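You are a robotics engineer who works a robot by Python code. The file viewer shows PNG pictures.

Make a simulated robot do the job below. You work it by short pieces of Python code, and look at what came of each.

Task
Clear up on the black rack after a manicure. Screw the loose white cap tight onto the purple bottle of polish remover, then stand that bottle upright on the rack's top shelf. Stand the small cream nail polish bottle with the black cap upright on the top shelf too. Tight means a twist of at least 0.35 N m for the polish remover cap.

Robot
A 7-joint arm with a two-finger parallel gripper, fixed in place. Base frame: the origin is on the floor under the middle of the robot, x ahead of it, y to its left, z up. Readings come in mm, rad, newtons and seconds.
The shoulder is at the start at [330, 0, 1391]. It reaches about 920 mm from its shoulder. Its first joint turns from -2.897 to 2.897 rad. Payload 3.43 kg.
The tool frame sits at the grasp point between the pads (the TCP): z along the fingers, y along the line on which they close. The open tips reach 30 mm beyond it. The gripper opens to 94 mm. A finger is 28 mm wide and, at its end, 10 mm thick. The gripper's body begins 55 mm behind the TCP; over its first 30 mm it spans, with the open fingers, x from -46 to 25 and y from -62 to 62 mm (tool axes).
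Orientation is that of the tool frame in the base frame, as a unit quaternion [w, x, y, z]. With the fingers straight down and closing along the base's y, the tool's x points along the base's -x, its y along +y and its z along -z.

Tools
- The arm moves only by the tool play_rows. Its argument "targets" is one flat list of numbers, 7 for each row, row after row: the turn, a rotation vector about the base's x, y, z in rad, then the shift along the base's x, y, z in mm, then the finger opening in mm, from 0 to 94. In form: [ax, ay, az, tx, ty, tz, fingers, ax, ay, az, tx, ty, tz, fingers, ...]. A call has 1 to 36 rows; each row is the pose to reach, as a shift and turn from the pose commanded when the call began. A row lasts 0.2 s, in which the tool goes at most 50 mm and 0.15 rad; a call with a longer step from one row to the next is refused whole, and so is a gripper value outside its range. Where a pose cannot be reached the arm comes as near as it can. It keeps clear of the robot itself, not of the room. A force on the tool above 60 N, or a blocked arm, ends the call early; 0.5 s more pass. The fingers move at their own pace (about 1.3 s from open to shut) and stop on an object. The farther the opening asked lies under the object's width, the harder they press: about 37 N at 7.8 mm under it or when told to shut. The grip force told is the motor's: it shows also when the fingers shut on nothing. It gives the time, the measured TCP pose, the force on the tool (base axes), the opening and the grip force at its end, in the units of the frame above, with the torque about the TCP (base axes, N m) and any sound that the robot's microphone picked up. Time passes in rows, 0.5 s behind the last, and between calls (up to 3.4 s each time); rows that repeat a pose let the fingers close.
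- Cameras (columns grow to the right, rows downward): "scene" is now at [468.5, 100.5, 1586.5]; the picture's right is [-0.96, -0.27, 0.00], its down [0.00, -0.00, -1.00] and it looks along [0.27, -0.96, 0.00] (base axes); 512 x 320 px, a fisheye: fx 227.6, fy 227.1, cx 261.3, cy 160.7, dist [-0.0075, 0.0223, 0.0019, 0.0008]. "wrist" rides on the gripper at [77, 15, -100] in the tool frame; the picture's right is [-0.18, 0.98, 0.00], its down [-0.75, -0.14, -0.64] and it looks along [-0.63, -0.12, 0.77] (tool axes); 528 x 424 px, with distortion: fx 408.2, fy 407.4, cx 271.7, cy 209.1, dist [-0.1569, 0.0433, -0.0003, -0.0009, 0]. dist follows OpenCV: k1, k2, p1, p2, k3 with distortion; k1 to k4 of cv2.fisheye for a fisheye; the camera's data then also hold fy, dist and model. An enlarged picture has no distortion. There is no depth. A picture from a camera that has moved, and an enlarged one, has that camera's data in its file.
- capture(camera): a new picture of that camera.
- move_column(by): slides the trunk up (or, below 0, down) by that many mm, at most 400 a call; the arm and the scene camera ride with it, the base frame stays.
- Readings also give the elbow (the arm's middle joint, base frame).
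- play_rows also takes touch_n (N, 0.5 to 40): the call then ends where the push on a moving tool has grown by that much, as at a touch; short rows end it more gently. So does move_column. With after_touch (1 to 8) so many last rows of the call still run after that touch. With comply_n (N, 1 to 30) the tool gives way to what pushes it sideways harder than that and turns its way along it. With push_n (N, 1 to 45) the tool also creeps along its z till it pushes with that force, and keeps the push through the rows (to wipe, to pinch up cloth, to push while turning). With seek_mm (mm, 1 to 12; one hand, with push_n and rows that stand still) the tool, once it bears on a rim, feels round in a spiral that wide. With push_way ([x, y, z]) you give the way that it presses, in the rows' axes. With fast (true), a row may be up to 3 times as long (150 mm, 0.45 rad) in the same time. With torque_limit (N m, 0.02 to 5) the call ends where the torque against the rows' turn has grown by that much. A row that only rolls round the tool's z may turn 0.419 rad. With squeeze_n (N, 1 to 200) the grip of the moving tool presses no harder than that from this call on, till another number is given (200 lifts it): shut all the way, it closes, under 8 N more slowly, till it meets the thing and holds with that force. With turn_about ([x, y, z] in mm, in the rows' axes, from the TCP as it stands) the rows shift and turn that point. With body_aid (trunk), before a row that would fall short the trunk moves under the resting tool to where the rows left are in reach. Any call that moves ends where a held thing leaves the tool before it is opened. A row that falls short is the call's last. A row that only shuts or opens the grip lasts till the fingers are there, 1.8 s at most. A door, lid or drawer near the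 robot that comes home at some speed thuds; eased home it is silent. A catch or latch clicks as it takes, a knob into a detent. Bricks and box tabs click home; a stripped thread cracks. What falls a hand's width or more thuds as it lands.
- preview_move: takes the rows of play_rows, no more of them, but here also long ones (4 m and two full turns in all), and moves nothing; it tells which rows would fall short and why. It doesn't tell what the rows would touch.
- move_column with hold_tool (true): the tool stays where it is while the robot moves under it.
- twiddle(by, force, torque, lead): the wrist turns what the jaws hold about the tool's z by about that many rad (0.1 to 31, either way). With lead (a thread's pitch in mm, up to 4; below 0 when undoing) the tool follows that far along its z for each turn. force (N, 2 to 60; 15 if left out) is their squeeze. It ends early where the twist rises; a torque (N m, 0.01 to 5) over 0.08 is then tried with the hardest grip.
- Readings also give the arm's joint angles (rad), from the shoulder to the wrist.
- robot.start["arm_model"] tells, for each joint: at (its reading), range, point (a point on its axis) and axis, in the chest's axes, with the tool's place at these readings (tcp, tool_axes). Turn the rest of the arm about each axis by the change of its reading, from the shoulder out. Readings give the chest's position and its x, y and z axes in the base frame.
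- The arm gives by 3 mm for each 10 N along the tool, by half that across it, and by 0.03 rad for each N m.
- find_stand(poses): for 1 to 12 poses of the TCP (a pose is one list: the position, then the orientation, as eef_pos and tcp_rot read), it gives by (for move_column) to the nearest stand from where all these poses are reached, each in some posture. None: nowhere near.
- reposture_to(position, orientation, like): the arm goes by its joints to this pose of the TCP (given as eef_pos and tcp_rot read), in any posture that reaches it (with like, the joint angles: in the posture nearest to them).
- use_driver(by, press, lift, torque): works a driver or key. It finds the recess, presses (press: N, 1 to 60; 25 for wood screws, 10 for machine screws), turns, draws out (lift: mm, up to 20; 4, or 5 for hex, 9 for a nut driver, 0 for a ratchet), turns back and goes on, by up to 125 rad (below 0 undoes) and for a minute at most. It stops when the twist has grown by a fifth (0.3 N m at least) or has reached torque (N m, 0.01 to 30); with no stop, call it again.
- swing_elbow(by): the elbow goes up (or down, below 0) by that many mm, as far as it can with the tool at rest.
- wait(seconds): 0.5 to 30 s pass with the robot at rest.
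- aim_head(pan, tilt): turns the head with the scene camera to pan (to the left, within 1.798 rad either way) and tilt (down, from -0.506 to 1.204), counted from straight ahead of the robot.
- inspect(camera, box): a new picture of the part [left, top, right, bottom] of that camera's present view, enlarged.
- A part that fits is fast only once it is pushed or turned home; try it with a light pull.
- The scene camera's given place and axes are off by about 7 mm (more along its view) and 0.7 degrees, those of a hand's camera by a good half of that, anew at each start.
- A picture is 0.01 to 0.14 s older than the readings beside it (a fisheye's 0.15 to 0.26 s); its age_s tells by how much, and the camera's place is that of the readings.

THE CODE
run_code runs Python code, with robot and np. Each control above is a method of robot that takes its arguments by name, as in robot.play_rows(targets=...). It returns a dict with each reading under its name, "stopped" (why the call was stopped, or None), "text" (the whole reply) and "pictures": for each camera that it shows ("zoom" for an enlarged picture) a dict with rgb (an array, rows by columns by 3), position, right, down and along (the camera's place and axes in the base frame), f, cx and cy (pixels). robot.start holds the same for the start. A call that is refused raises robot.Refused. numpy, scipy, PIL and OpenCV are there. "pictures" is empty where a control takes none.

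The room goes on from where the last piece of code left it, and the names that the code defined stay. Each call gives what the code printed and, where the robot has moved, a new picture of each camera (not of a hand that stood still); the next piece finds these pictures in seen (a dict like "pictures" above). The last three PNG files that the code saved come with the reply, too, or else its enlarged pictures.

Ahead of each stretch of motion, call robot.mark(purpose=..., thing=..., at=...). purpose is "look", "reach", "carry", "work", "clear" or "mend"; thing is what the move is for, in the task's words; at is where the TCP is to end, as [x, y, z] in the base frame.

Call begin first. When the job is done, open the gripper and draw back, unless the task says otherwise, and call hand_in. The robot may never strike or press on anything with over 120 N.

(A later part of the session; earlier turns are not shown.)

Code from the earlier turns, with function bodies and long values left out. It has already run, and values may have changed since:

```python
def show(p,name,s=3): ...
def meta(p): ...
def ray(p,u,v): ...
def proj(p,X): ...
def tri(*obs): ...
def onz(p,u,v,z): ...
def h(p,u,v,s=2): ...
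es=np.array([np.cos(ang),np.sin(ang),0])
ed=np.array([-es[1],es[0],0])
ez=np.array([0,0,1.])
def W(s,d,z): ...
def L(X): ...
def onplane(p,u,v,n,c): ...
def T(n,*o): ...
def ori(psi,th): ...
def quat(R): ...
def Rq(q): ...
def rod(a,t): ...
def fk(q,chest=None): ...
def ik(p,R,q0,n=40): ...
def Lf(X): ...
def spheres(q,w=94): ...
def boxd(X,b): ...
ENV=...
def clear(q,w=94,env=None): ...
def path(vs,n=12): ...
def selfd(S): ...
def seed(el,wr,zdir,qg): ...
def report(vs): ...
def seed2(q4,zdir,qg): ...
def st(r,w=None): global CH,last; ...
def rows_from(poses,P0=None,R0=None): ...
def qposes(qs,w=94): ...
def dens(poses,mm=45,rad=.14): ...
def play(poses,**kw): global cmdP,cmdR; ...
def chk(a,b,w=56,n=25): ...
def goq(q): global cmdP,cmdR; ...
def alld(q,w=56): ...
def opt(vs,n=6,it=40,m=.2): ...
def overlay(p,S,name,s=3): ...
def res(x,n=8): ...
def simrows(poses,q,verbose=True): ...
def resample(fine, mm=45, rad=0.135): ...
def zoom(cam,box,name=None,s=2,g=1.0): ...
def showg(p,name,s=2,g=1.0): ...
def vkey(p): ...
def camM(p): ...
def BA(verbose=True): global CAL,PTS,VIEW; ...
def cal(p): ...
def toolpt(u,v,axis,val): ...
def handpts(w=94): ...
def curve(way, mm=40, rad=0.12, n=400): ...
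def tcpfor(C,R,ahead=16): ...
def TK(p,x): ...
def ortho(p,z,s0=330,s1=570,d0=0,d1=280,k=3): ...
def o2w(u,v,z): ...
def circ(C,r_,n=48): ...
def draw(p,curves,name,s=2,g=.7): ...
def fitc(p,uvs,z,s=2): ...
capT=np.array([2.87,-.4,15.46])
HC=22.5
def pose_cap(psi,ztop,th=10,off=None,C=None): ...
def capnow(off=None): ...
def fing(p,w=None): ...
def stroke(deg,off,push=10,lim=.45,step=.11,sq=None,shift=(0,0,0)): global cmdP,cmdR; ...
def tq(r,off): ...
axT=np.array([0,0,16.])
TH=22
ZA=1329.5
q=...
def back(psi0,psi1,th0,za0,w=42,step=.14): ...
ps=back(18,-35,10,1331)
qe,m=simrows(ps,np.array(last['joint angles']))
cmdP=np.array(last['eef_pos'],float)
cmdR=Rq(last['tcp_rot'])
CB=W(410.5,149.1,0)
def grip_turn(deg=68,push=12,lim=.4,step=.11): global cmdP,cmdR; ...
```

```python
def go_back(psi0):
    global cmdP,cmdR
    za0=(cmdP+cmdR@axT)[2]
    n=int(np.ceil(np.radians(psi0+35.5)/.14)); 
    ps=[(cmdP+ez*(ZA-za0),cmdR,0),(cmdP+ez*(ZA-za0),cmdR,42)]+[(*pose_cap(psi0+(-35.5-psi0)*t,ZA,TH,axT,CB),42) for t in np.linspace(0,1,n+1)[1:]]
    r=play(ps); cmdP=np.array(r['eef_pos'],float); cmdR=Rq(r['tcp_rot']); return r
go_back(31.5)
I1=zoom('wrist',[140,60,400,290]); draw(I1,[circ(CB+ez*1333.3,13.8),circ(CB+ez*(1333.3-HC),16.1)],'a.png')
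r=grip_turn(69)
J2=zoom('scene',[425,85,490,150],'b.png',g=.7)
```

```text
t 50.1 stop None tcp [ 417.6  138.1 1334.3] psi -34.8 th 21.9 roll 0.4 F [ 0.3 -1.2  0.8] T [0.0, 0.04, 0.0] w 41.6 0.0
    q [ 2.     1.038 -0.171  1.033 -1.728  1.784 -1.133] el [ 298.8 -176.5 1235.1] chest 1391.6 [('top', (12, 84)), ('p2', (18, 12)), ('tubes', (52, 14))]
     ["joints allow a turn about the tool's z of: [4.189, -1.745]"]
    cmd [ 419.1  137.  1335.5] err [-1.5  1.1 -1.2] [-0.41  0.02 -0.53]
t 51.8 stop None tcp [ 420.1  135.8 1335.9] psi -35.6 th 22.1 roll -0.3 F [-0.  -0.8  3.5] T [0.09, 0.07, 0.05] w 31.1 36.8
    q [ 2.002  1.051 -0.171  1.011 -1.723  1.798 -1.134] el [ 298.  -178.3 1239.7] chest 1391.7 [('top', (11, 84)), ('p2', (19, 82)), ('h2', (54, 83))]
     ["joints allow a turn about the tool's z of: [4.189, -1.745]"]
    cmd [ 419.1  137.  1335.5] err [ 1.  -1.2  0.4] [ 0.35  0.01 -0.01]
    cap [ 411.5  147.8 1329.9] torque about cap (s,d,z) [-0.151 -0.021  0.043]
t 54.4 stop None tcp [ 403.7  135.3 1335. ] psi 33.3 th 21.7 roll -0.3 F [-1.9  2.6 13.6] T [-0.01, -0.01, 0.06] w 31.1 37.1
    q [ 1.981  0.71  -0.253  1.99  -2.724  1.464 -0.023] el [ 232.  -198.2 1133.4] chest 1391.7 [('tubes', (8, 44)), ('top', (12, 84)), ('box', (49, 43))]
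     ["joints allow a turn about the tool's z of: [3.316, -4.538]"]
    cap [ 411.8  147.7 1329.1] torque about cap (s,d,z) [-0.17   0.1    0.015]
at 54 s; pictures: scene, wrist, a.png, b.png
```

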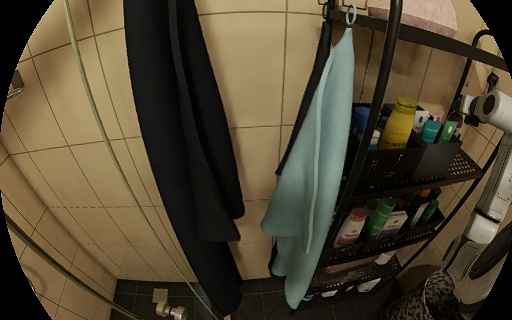

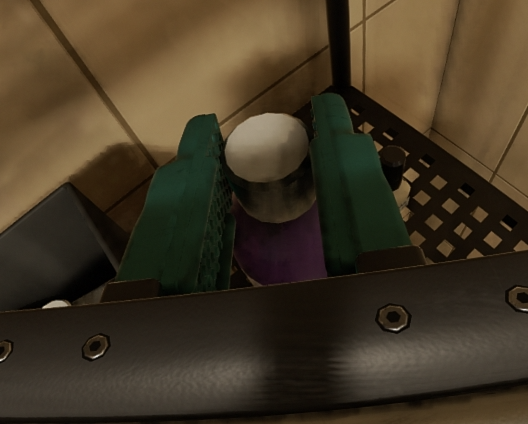

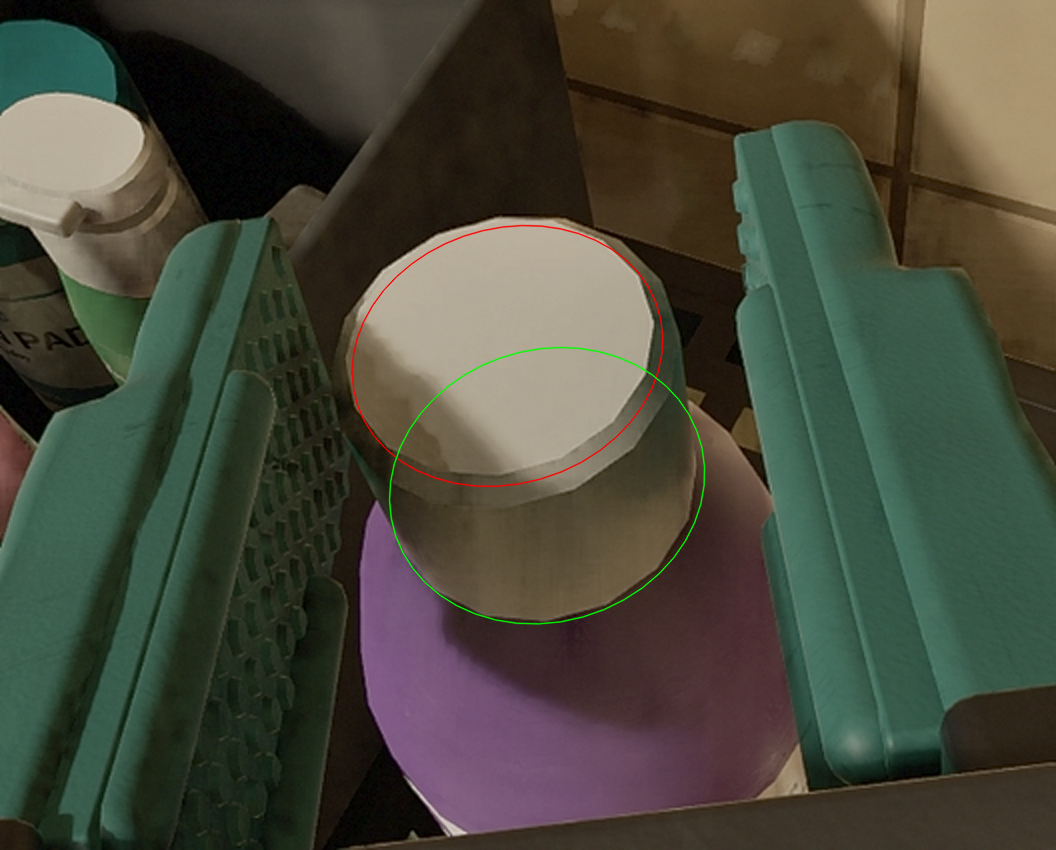

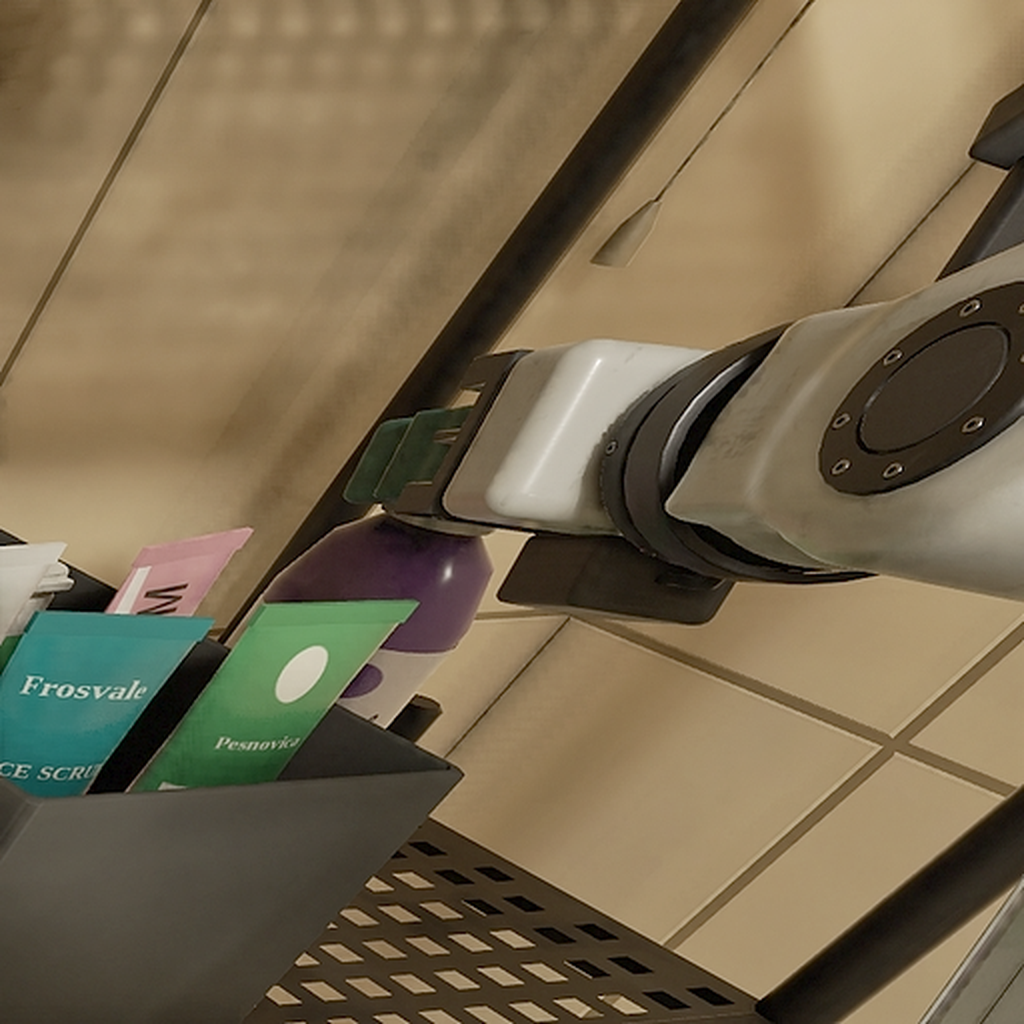

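```python
from scipy.ndimage import gaussian_gradient_magnitude, map_coordinates
def findcap(p,C0,zt,name=None):
    c=cal(p); g=np.sqrt(sum(gaussian_gradient_magnitude((p['rgb'][...,k]/255.)**.6,1.3)**2 for k in range(3))); g=np.minimum(g,np.percentile(g,97))
    u=p['R'][:,2].copy(); u[2]=0; u/=np.linalg.norm(u); y=np.cross(ez,u)
    def arc(r_,a0,a1,z): t=np.radians(np.linspace(a0,a1,40))[:,None]; return r_*(np.cos(t)*u+np.sin(t)*y)+ez*z
    out=[]
    for M in (np.r_[arc(13.6,-70,70,zt),arc(13.6,110,250,zt)],arc(16.2,105,255,zt-HC)):
        best=(-1,)
        for a in np.arange(-6,6.1,.3):
            for b in np.arange(-5,5.1,.3):
                uv=proj(c,C0*[1,1,0]+a*u+b*y+M); s_=map_coordinates(g,uv[:,::-1].T,order=1).mean()
                if s_>best[0]: best=(s_,C0*[1,1,0]+a*u+b*y)
        out.append(best[1])
    print('    cap top',L(out[0])[:2],'bottom',L(out[1])[:2])
    if name: draw(p,[circ(out[0]+ez*zt,13.6),circ(out[1]+ez*(zt-HC),16.2)],name)
    return out[0]
K1=zoom('wrist',[140,60,400,290]); Cn=findcap(K1,CB,1333,'c.png')
cmdP=cmdP+1.2*es-1.3*ed; CB=Cn
def go_back(psi0,w=42):
    global cmdP,cmdR
    za0=(cmdP+cmdR@axT)[2]
    n=int(np.ceil(np.radians(psi0+35.5)/.14))+1; tt=np.r_[np.linspace(0,.965,n)[1:],1]
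    ps=[(cmdP+ez*(ZA-za0),cmdR,0),(cmdP+ez*(ZA-za0),cmdR,w)]+[(*pose_cap(psi0+(-35.5-psi0)*t,ZA,TH,axT,CB),w) for t in tt]
    r=play(ps); cmdP[2]=r['eef_pos'][2]; return r
go_back(33.5); robot.capture(camera='wrist')
I1=zoom('wrist',[140,60,400,290]); Cn=findcap(I1,CB,1333,'a.png'); I2=zoom('scene',[435,90,480,135],'b.png',g=.7)
```

```text
cap top [412.7 151.6] bottom [412.8 151.2]
t 57.3 stop None tcp [ 420.7  140.5 1335.5] psi -35.7 th 21.8 roll -0.3 F [-0.6 -0.3  0.3] T [-0.03, 0.03, 0.04] w 41.9 0.1
    q [ 2.011  1.061 -0.206  0.993 -1.698  1.775 -1.143] el [ 302.7 -180.5 1244.2] chest 1391.6 [('top', (11, 84)), ('p2', (15, 12)), ('h2', (52, 83))]
     ["joints allow a turn about the tool's z of: [4.189, -1.745]"]
    cmd [ 421.3  139.5 1335.5] err [-0.6  1.   0. ] [ 0.26 -0.24  0.09]
    cap top [408.8 153.2] bottom [409. 153.]
at 57 s; pictures: scene, wrist, c.png, a.png, b.png
```

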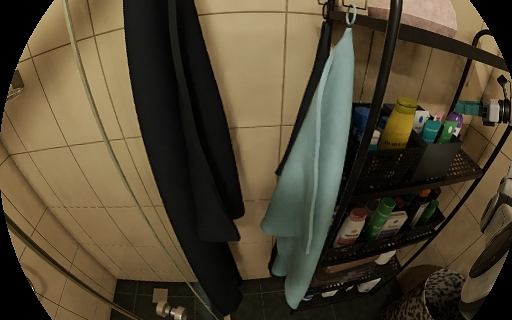

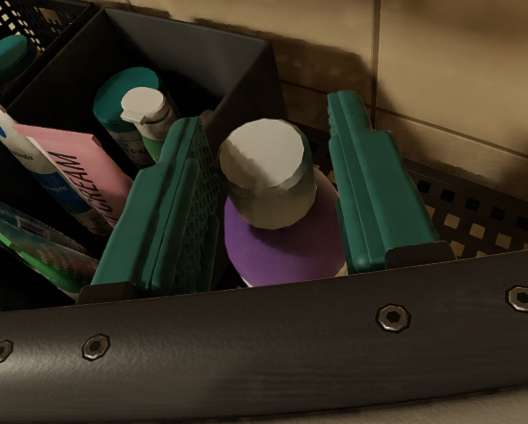

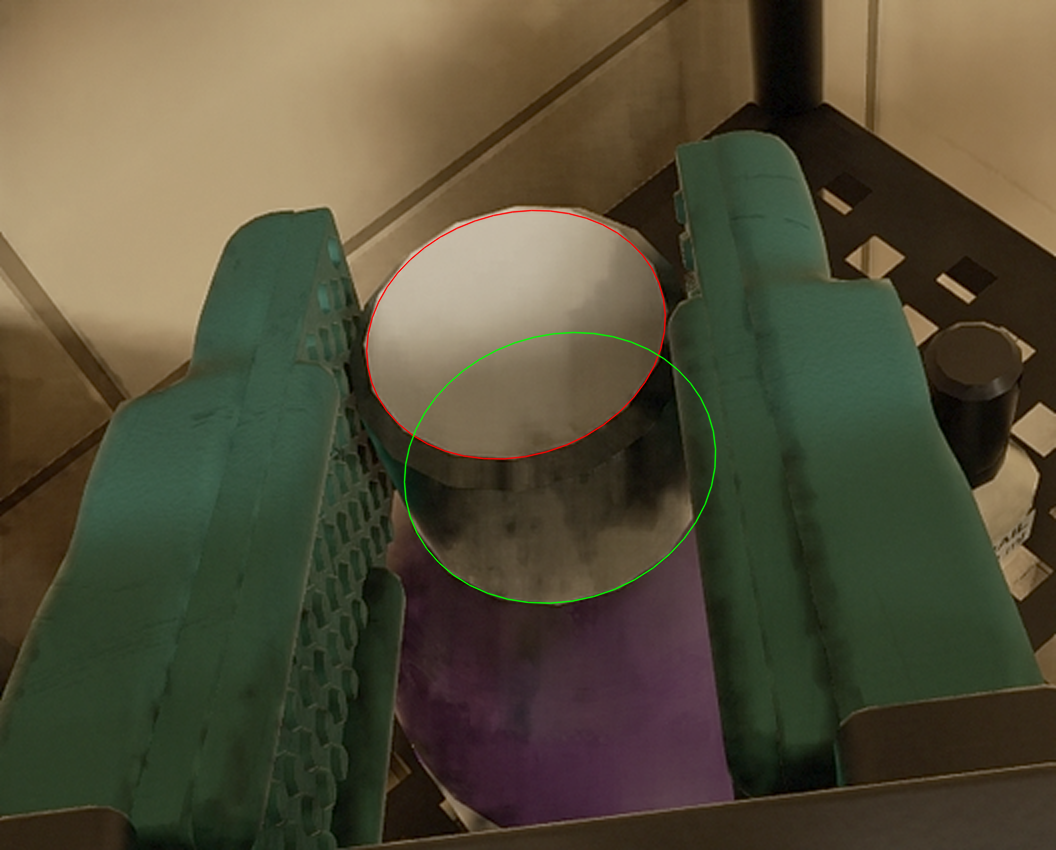

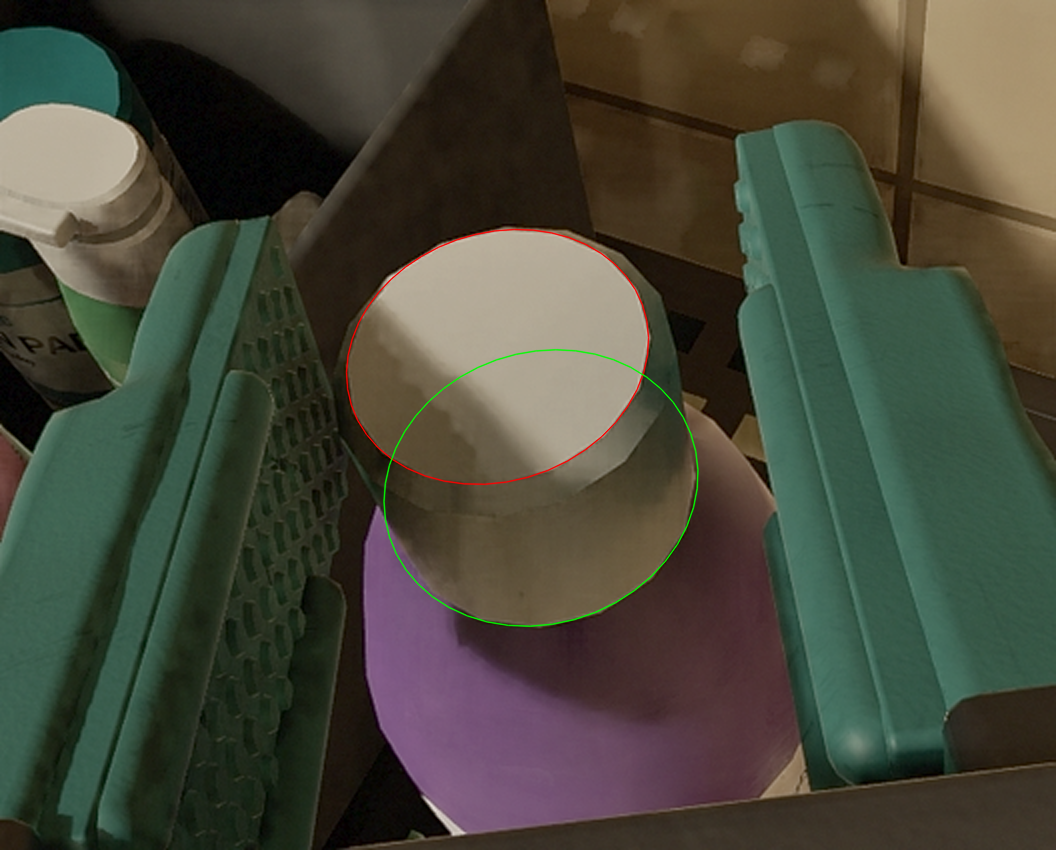

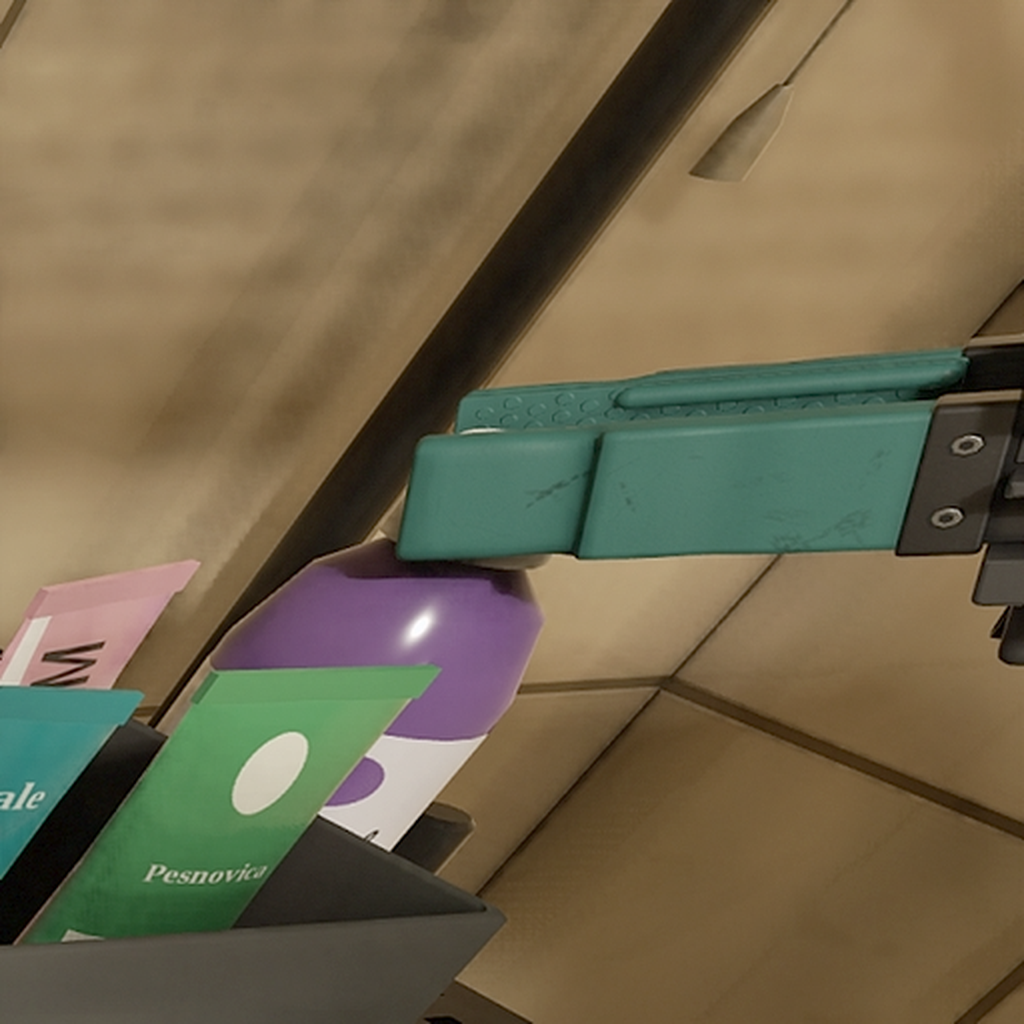

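```python
CB=W(409.2,152.9,0); cmdP=cmdP+.5*(-0.6*es+1.0*ed)
r=grip_turn(69,push=16,lim=.25)
robot.capture(camera='wrist')
K1=zoom('wrist',[140,60,400,290]); Cn=findcap(K1,CB,1332.5,'a.png')
J2=zoom('scene',[435,90,480,135],'b.png',g=.7)
```

```text
t 58.4 stop None tcp [ 418.6  141.6 1334.6] psi -35.6 th 22.1 roll -0.3 F [ 1.1 -0.5  0.6] T [0.02, 0.06, 0.04] w 29.6 37.3
    q [ 2.009  1.054 -0.208  1.009 -1.698  1.773 -1.131] el [ 301.2 -180.2 1239.6] chest 1391.6 [('top', (11, 84)), ('p2', (13, 12)), ('h2', (52, 83))]
     ["joints allow a turn about the tool's z of: [4.189, -1.745]"]
    cmd [ 417.8  140.8 1335.5] err [ 0.8  0.8 -0.9] [ 0.35  0.01 -0.01]
    cap [ 410.   153.7 1328.6] torque about cap (s,d,z) [-0.06  -0.029  0.049]
t 61.1 stop None tcp [ 401.   139.2 1334.2] psi 33.7 th 21.0 roll 0.1 F [ 3.5  1.3 15.6] T [-0.26, -0.04, 0.02] w 29.4 36.7
    q [ 2.002  0.714 -0.291  1.99  -2.728  1.443 -0.005] el [ 233.9 -201.1 1134.2] chest 1391.7 [('tubes', (6, 44)), ('top', (13, 84)), ('box', (48, 44))]
     ["joints allow a turn about the tool's z of: [3.316, -4.712]"]
    cap [ 409.3  151.6 1328.5] torque about cap (s,d,z) [0.017 0.002 0.053]
    cap top [409.4 150.6] bottom [410.1 150.1]
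at 61 s; pictures: scene, wrist, a.png, b.png
```

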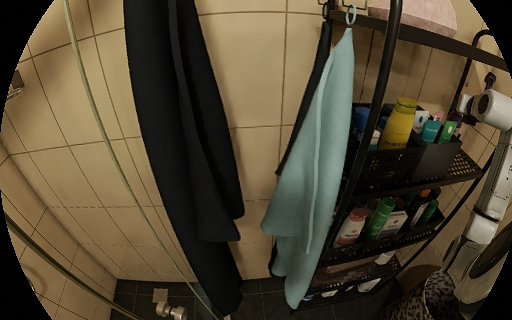

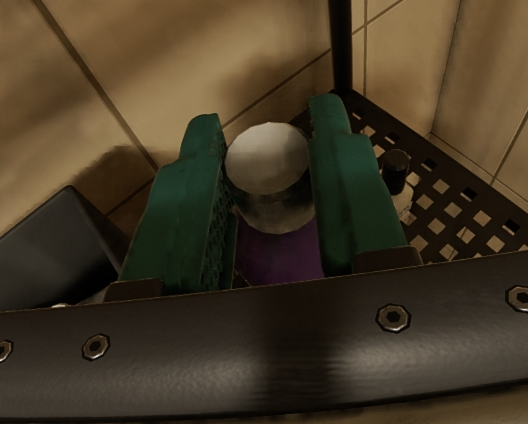

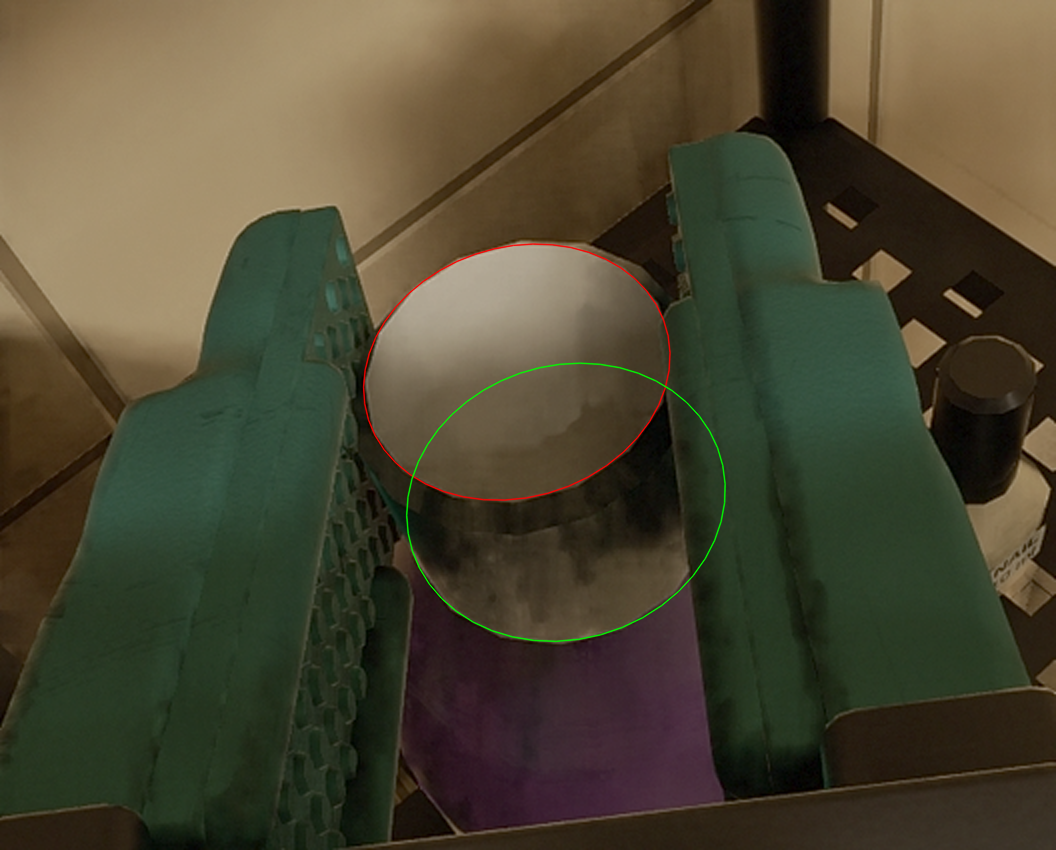

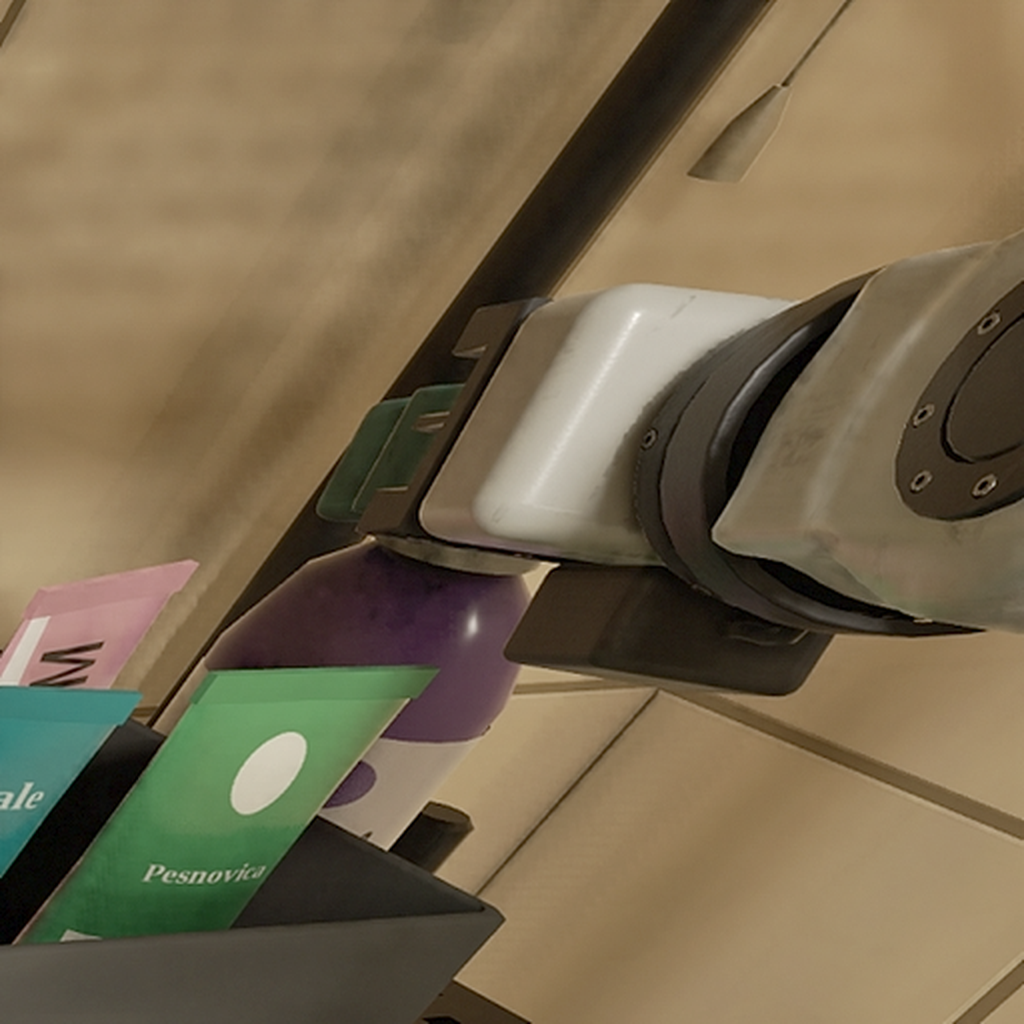

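```python
ZA=1329
def cycle(psi0,zt,push=18,lim=.22,deg=69,step=.11):
    global CB
    go_back(psi0); robot.capture(camera='wrist')
    I1=zoom('wrist',[140,60,400,290]); Cn=findcap(I1,CB,zt,'c.png')
    if np.linalg.norm(Cn-CB)>4: print('moved'); return
    CB=Cn; r=grip_turn(deg,push=push,lim=lim,step=step)
    robot.capture(camera='wrist')
    K1=zoom('wrist',[140,60,400,290]); findcap(K1,CB,zt-.4,'a.png')
    zoom('scene',[435,90,480,135],'b.png',g=.7); return r
r=cycle(33.5,1332.5)
```

```text
t 64.4 stop None tcp [ 417.5  140.5 1335.2] psi -35.9 th 22.0 roll -0.3 F [-1.  -0.4 -0.9] T [0.02, 0.01, 0.04] w 41.5 0.1
    q [ 2.023  1.056 -0.239  1.005 -1.676  1.761 -1.134] el [ 302.4 -184.4 1242.4] chest 1391.6 [('top', (13, 84)), ('p2', (14, 12)), ('tubes', (52, 14))]
     ["joints allow a turn about the tool's z of: [4.189, -1.745]"]
    cmd [ 417.8  140.8 1335. ] err [-0.3 -0.3  0.2] [ 0.31 -0.08  0.25]
    cap top [408.  152.8] bottom [408.5 152.7]
t 65.4 stop None tcp [ 417.1  140.3 1332.6] psi -35.6 th 22.1 roll -0.3 F [-0.2 -0.1 -0.2] T [0.04, -0.04, -0.03] w 31.1 36.9
    q [ 2.025  1.054 -0.239  1.011 -1.676  1.761 -1.131] el [ 300.9 -183.5 1238.8] chest 1391.6 [('top', (13, 84)), ('p2', (15, 12)), ('h2', (54, 83))]
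     ["joints allow a turn about the tool's z of: [4.189, -1.745]"]
    cmd [ 416.7  140.7 1335. ] err [ 0.4 -0.4 -2.4] [ 0.35  0.01 -0.01]
    cap [ 408.5  152.4 1326.6] torque about cap (s,d,z) [ 0.001  0.057 -0.033]
t 69.7 stop None tcp [ 399.1  138.3 1333.6] psi 33.0 th 21.1 roll -0.2 F [-0.7 -0.9 18.7] T [0.04, 0.03, 0.19] w 31.1 37.0
    q [ 2.023  0.714 -0.316  1.993 -2.716  1.438  0.01 ] el [ 234.1 -205.4 1132.5] chest 1391.7 [('tubes', (4, 44)), ('top', (15, 84)), ('box', (46, 43))]
     ["joints allow a turn about the tool's z of: [3.316, -4.712]"]
    cap [ 407.2  150.8 1327.8] torque about cap (s,d,z) [-0.278  0.153  0.188]
    cap top [406.2 149. ] bottom [406.7 148.7]
at 70 s; pictures: scene, wrist, c.png, a.png, b.png
```

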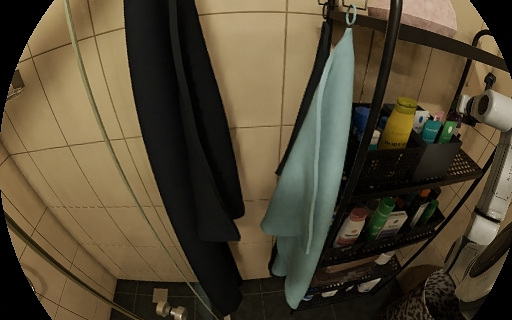

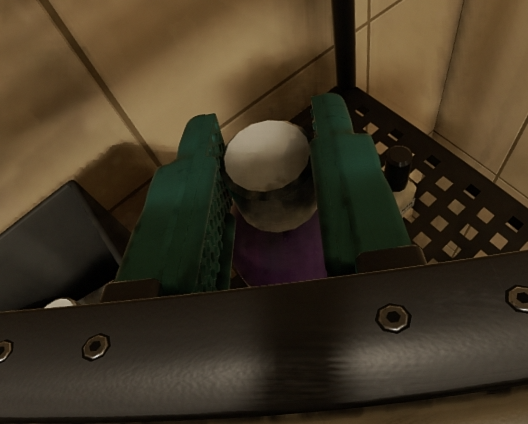

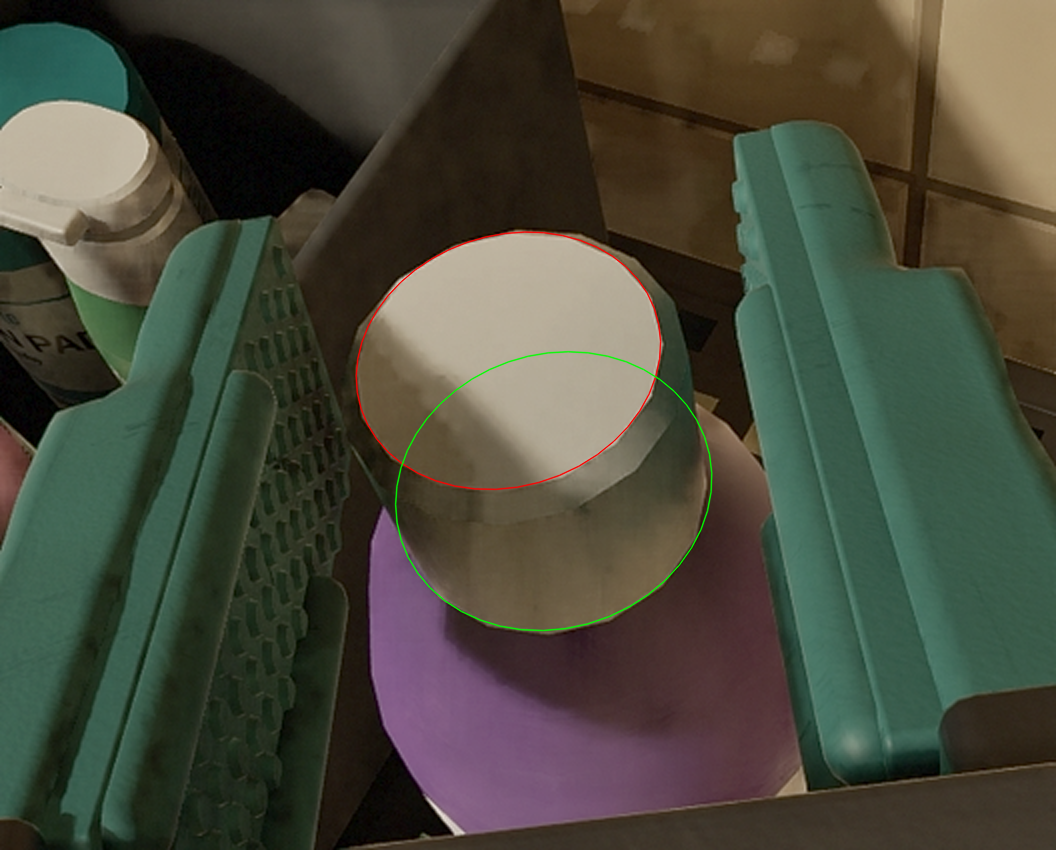

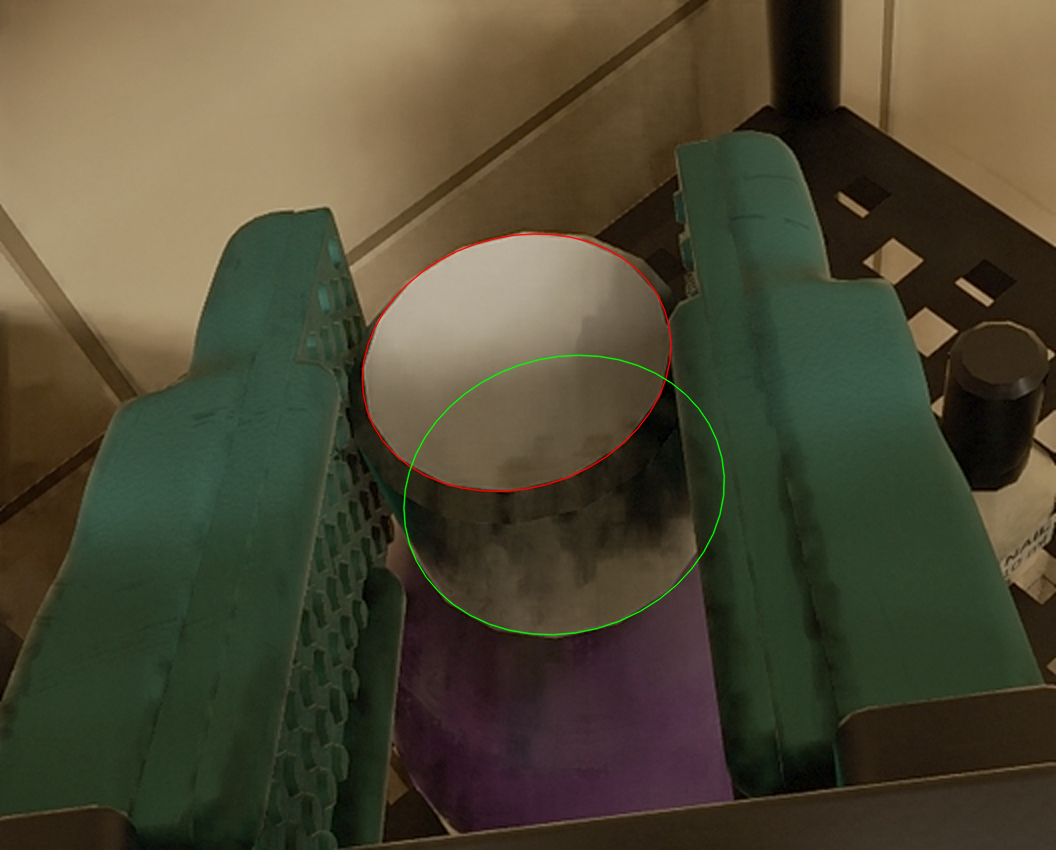

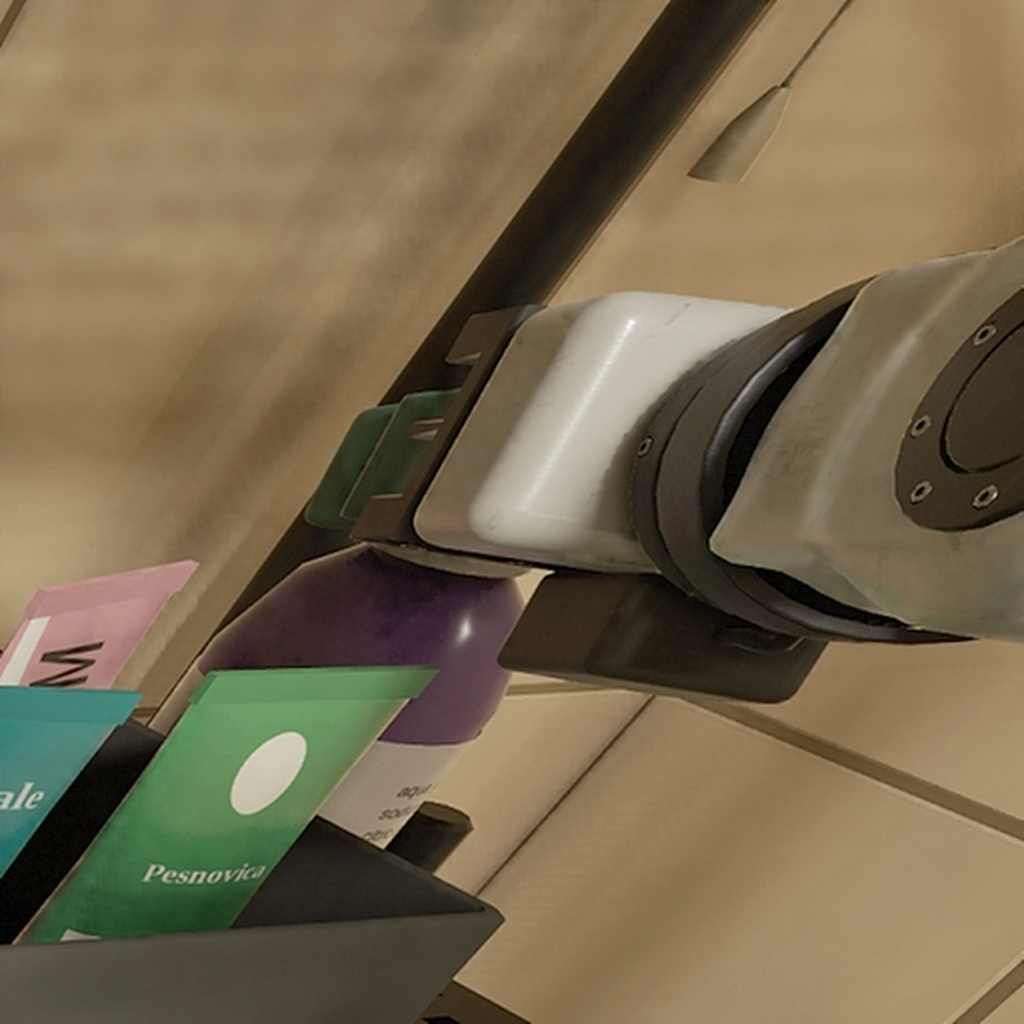

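```python
PS0=-28
def go_back(psi0,psi1,w=42):
    global cmdP,cmdR
    za0=(cmdP+cmdR@axT)[2]
    n=int(np.ceil(np.radians(psi0-psi1)/.14))+1; tt=np.r_[np.linspace(0,.965,n)[1:],1]
    ps=[(cmdP+ez*(ZA-za0),cmdR,0),(cmdP+ez*(ZA-za0),cmdR,w)]+[(*pose_cap(psi0+(psi1-psi0)*t,ZA,TH,axT,CB),w) for t in tt]
    return play(ps)
ZA=1328.5; cmdP[2]-=1
r=go_back(33.5,PS0); robot.capture(camera='wrist')
I1=zoom('wrist',[140,60,400,290]); Cn=findcap(I1,CB,1332,'c.png'); I2=zoom('scene',[435,90,480,135],'b.png',g=.7)
```

```text
t 72.7 stop None tcp [ 415.3  139.4 1335.6] psi -28.0 th 22.1 roll -0.4 F [0.1 1.  0. ] T [-0.01, 0.01, -0.03] w 41.7 0.0
    q [ 2.053  0.99  -0.253  1.166 -1.716  1.669 -1.002] el [ 297.5 -197.7 1220.9] chest 1391.6 [('top', (12, 84)), ('p2', (30, 12)), ('tubes', (51, 13))]
     ["joints allow a turn about the tool's z of: [4.014, -1.92]"]
    cmd [ 415.   139.7 1334.5] err [ 0.3 -0.3  1.1] [ 0.36 -0.05 -0.18]
    cap top [404.4 151.2] bottom [404.5 150.9]
at 73 s; pictures: scene, wrist, c.png, b.png
```

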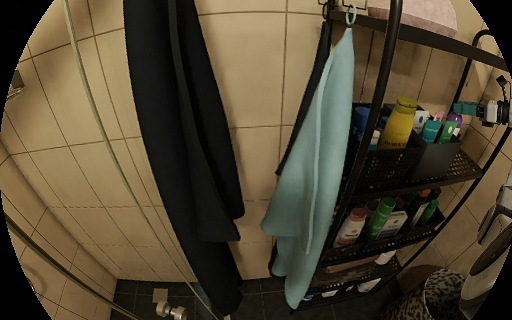

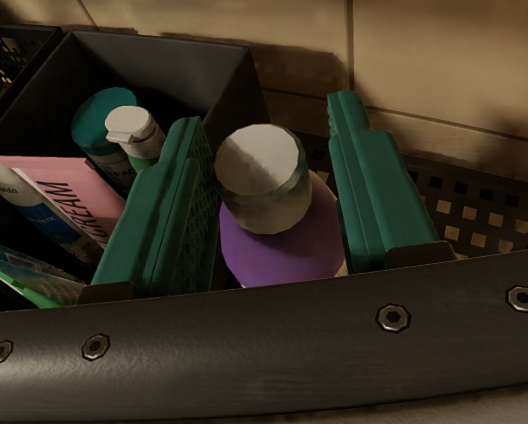

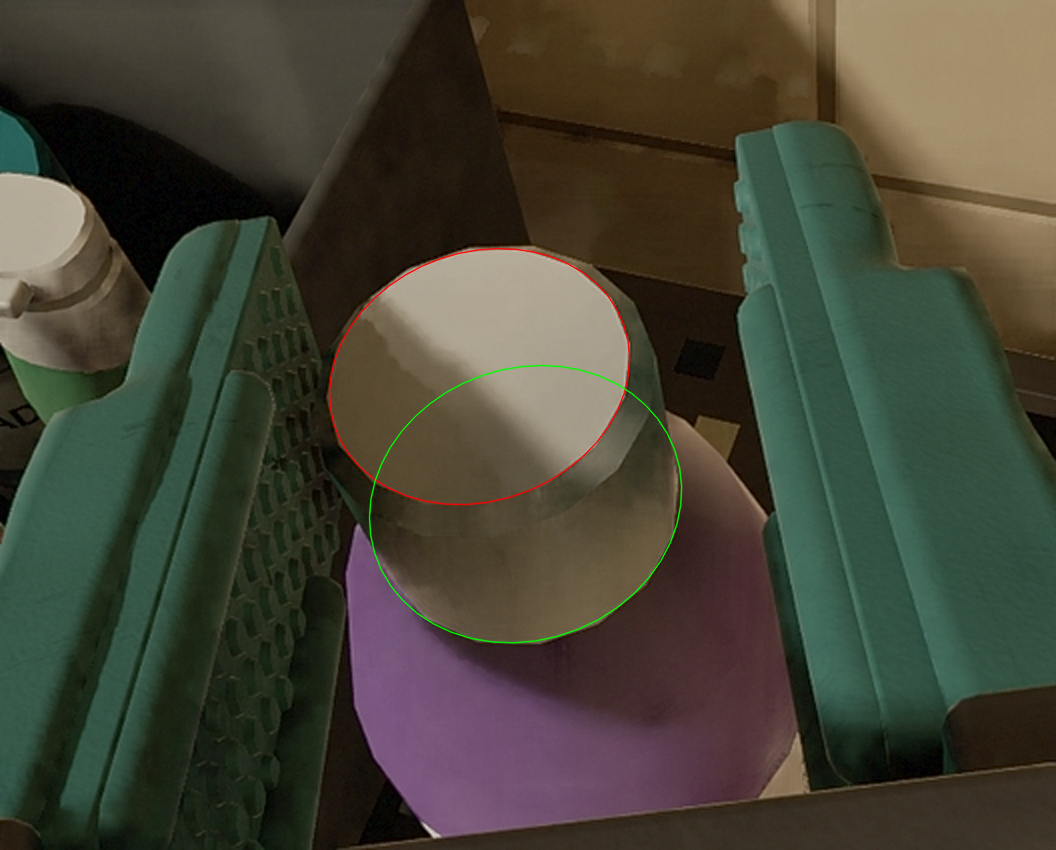

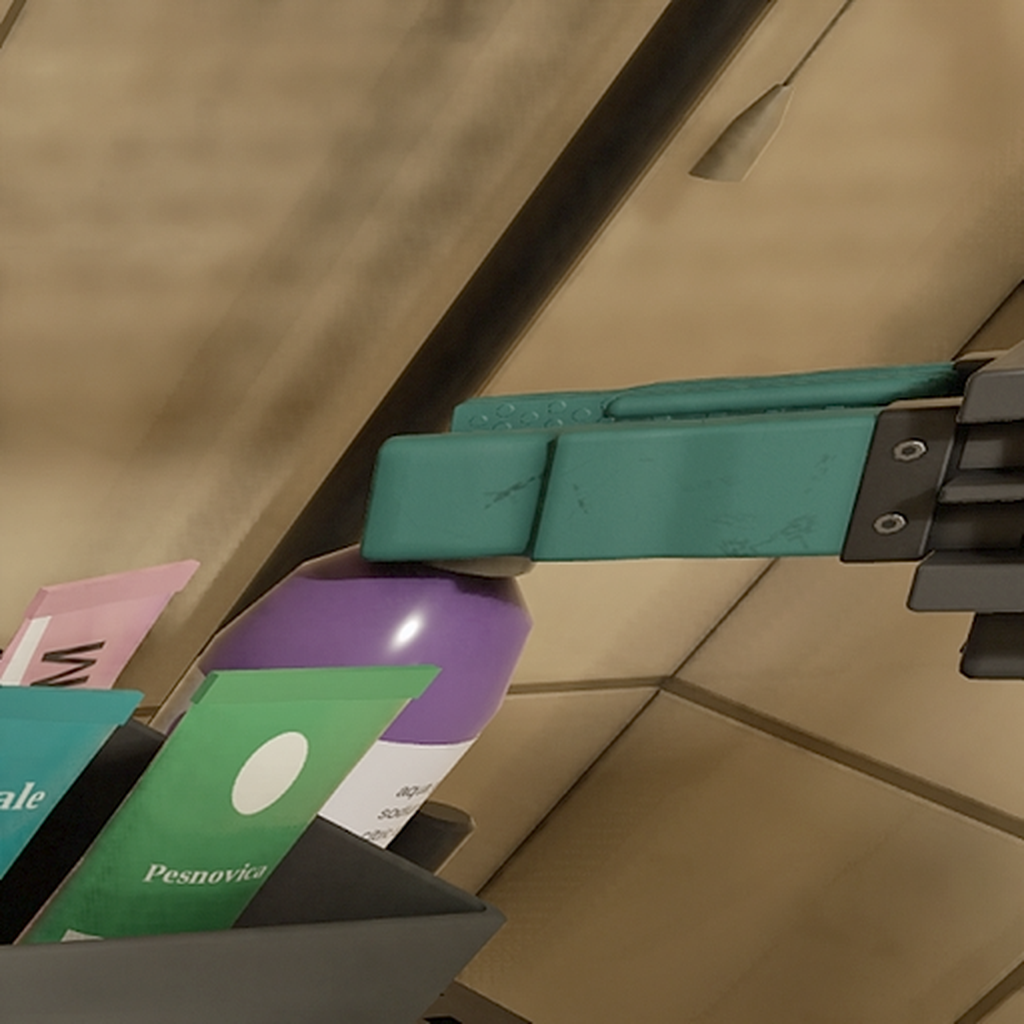

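```python
CB=W(404.8,150.6,0); cmdP[2]+=.5; ZA=1328
P,R=pose_cap(PS0,ZA,TH,axT,CB)
robot.mark(purpose='work',thing='white cap on the polish remover bottle',at=[float(v) for v in pose_cap(10,ZA,TH,axT,CB)[0]])
def cop(r):
    T_=tq(r,axT); F=np.array(r.get('mean force',r['ft_force']),float); Tb=T_+np.cross(ez*.18,F); N=F[2]+3
    c=np.array([-Tb[1],Tb[0],0])/N*1000; print('    F',np.array([F@es,F@ed,F[2]]).round(1),'CoP (s,d)',np.round([c@es,c@ed],1)); return c
def loaded(psi,dz,fw,pit,lat=0):
    U=ori(psi,0); P,R=pose_cap(psi,ZA-dz,TH+pit,axT,CB); return (P+U[:,2]*fw+U[:,1]*lat,R,0)
r=play([(P,R,42),(P,R,0),(P,R,0)],squeeze_n=200); cop(r)
r=play([loaded(PS0,10*t,2.2*t,1.1*t) for t in (.25,.5,.75,1,1,1)]); cop(r)
```

```text
t 73.8 stop None tcp [ 412.2  137.9 1332.4] psi -28.0 th 22.1 roll -0.3 F [ 0.3 -0.6  0.7] T [-0.01, -0.03, 0.0] w 29.3 36.7
    q [ 2.056  0.979 -0.255  1.187 -1.716  1.67  -0.995] el [ 295.3 -197.8 1215.1] chest 1391.6 [('top', (13, 84)), ('p2', (32, 12)), ('tubes', (53, 13))]
     ['mean force: [-0.11, -0.72, 1.0]', "joints allow a turn about the tool's z of: [4.014, -1.92]"]
    cmd [ 411.8  137.5 1334. ] err [ 0.4  0.4 -1.6] [ 0.3   0.02 -0.07]
    cap [ 405.2  151.  1326.4] torque about cap (s,d,z) [0.012 0.012 0.011]
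    F [0.6 0.5 1. ] CoP (s,d) [-28.5 -17.5]
t 75.1 stop None tcp [ 411.9  137.8 1332.3] psi -27.7 th 22.0 roll -0.0 F [-0.4  0.4 24. ] T [0.1, -0.3, 0.02] w 29.3 36.5
    q [ 2.058  0.977 -0.257  1.189 -1.716  1.665 -0.997] el [ 291.7 -197.2 1217.5] chest 1391.9 [('top', (13, 84)), ('p2', (34, 12)), ('tubes', (53, 13))]
     ['mean force: [-0.54, -0.1, 22.67]', "joints allow a turn about the tool's z of: [4.014, -1.92]"]
    cmd [ 410.7  139.5 1324.3] err [ 1.2 -1.7  8. ] [-0.36 -1.03 -0.28]
    cap [ 405.   150.9 1326.3] torque about cap (s,d,z) [-0.166  0.135  0.024]
    F [ 0.5 -0.3 22.7] CoP (s,d) [-8.5 -4.4]
at 75 s; pictures: scene, wrist
```

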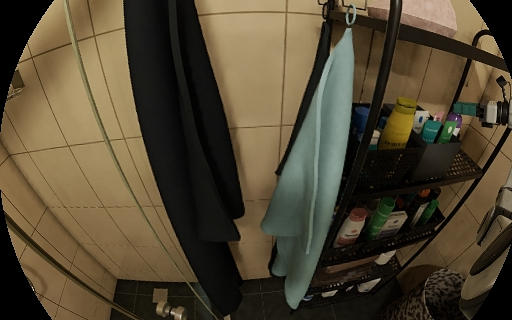

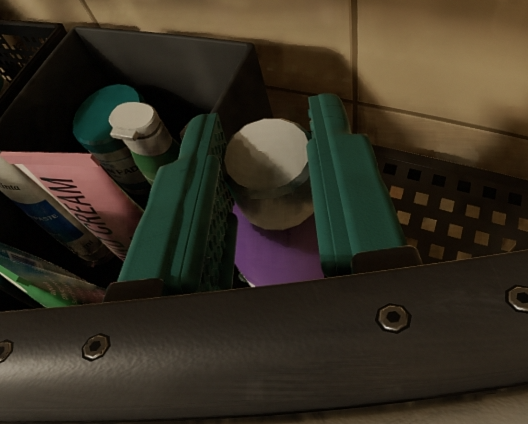

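```python
LD=[20.5,4.6,2.3,.4]
r=play([loaded(PS0,*(np.array(LD)*t)) for t in (.65,.8,.92,1,1,1)]); c=cop(r)
if not r['stopped'] and 38<r['mean force'][2]<54 and np.linalg.norm(c)<16:
    ps=[loaded(PS0+2.2*k,*LD) for k in range(1,10)]; ps+=[ps[-1]]*2
    cP,cR=cmdP.copy(),cmdR.copy()
    r=play(ps,torque_limit=.45); cop(r)
robot.capture(camera='wrist')
K1=zoom('wrist',[140,60,400,290]); findcap(K1,CB,1332,'a.png'); zoom('scene',[435,90,480,135],'b.png',g=.7);
```

```text
t 76.5 stop None tcp [ 411.9  138.1 1332.1] psi -27.7 th 22.2 roll 0.4 F [ 0.2 -1.1 44.8] T [-0.1, -0.67, 0.05] w 29.4 37.0
    q [ 2.059  0.977 -0.262  1.19  -1.717  1.66  -1.002] el [ 291.7 -197.2 1217.5] chest 1392.3 [('top', (13, 84)), ('p2', (34, 12)), ('tubes', (52, 13))]
     ['mean force: [-1.16, 1.25, 44.63]', "joints allow a turn about the tool's z of: [4.014, -1.92]"]
    cmd [ 409.8  142.  1314.1] err [ 2.1 -3.9 18. ] [-1.09 -1.85 -0.12]
    cap [ 405.   151.2 1326.1] torque about cap (s,d,z) [-0.047  0.117  0.038]
    F [ 0.  -1.7 44.6] CoP (s,d) [-2.5  5.5]
t 80.4 stop None tcp [ 406.7  135.  1331.3] psi -8.7 th 22.2 roll 0.2 F [-0.3 -1.4 40.1] T [-0.13, -0.43, 0.4] w 29.4 37.1
    q [ 2.1    0.848 -0.278  1.511 -1.927  1.485 -0.689] el [ 273.5 -217.2 1173.3] chest 1392.2 [('top', (15, 84)), ('tubes', (43, 27)), ('box', (53, 13))]
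     ['mean force: [-1.07, 2.23, 39.33]', "joints allow a turn about the tool's z of: [3.84, -2.269]"]
    cmd [ 406.6  140.8 1314.1] err [ 0.1 -5.8 17.2] [-1.43 -1.51  0.59]
    cap [ 404.4  149.7 1325.2] torque about cap (s,d,z) [-0.174  0.135  0.384]
    F [-0.7 -2.4 39.3] CoP (s,d) [-0.1  5.9]
    cap top [403.2 150.4] bottom [403.9 150.2]
at 80 s; pictures: scene, wrist, a.png, b.png
```

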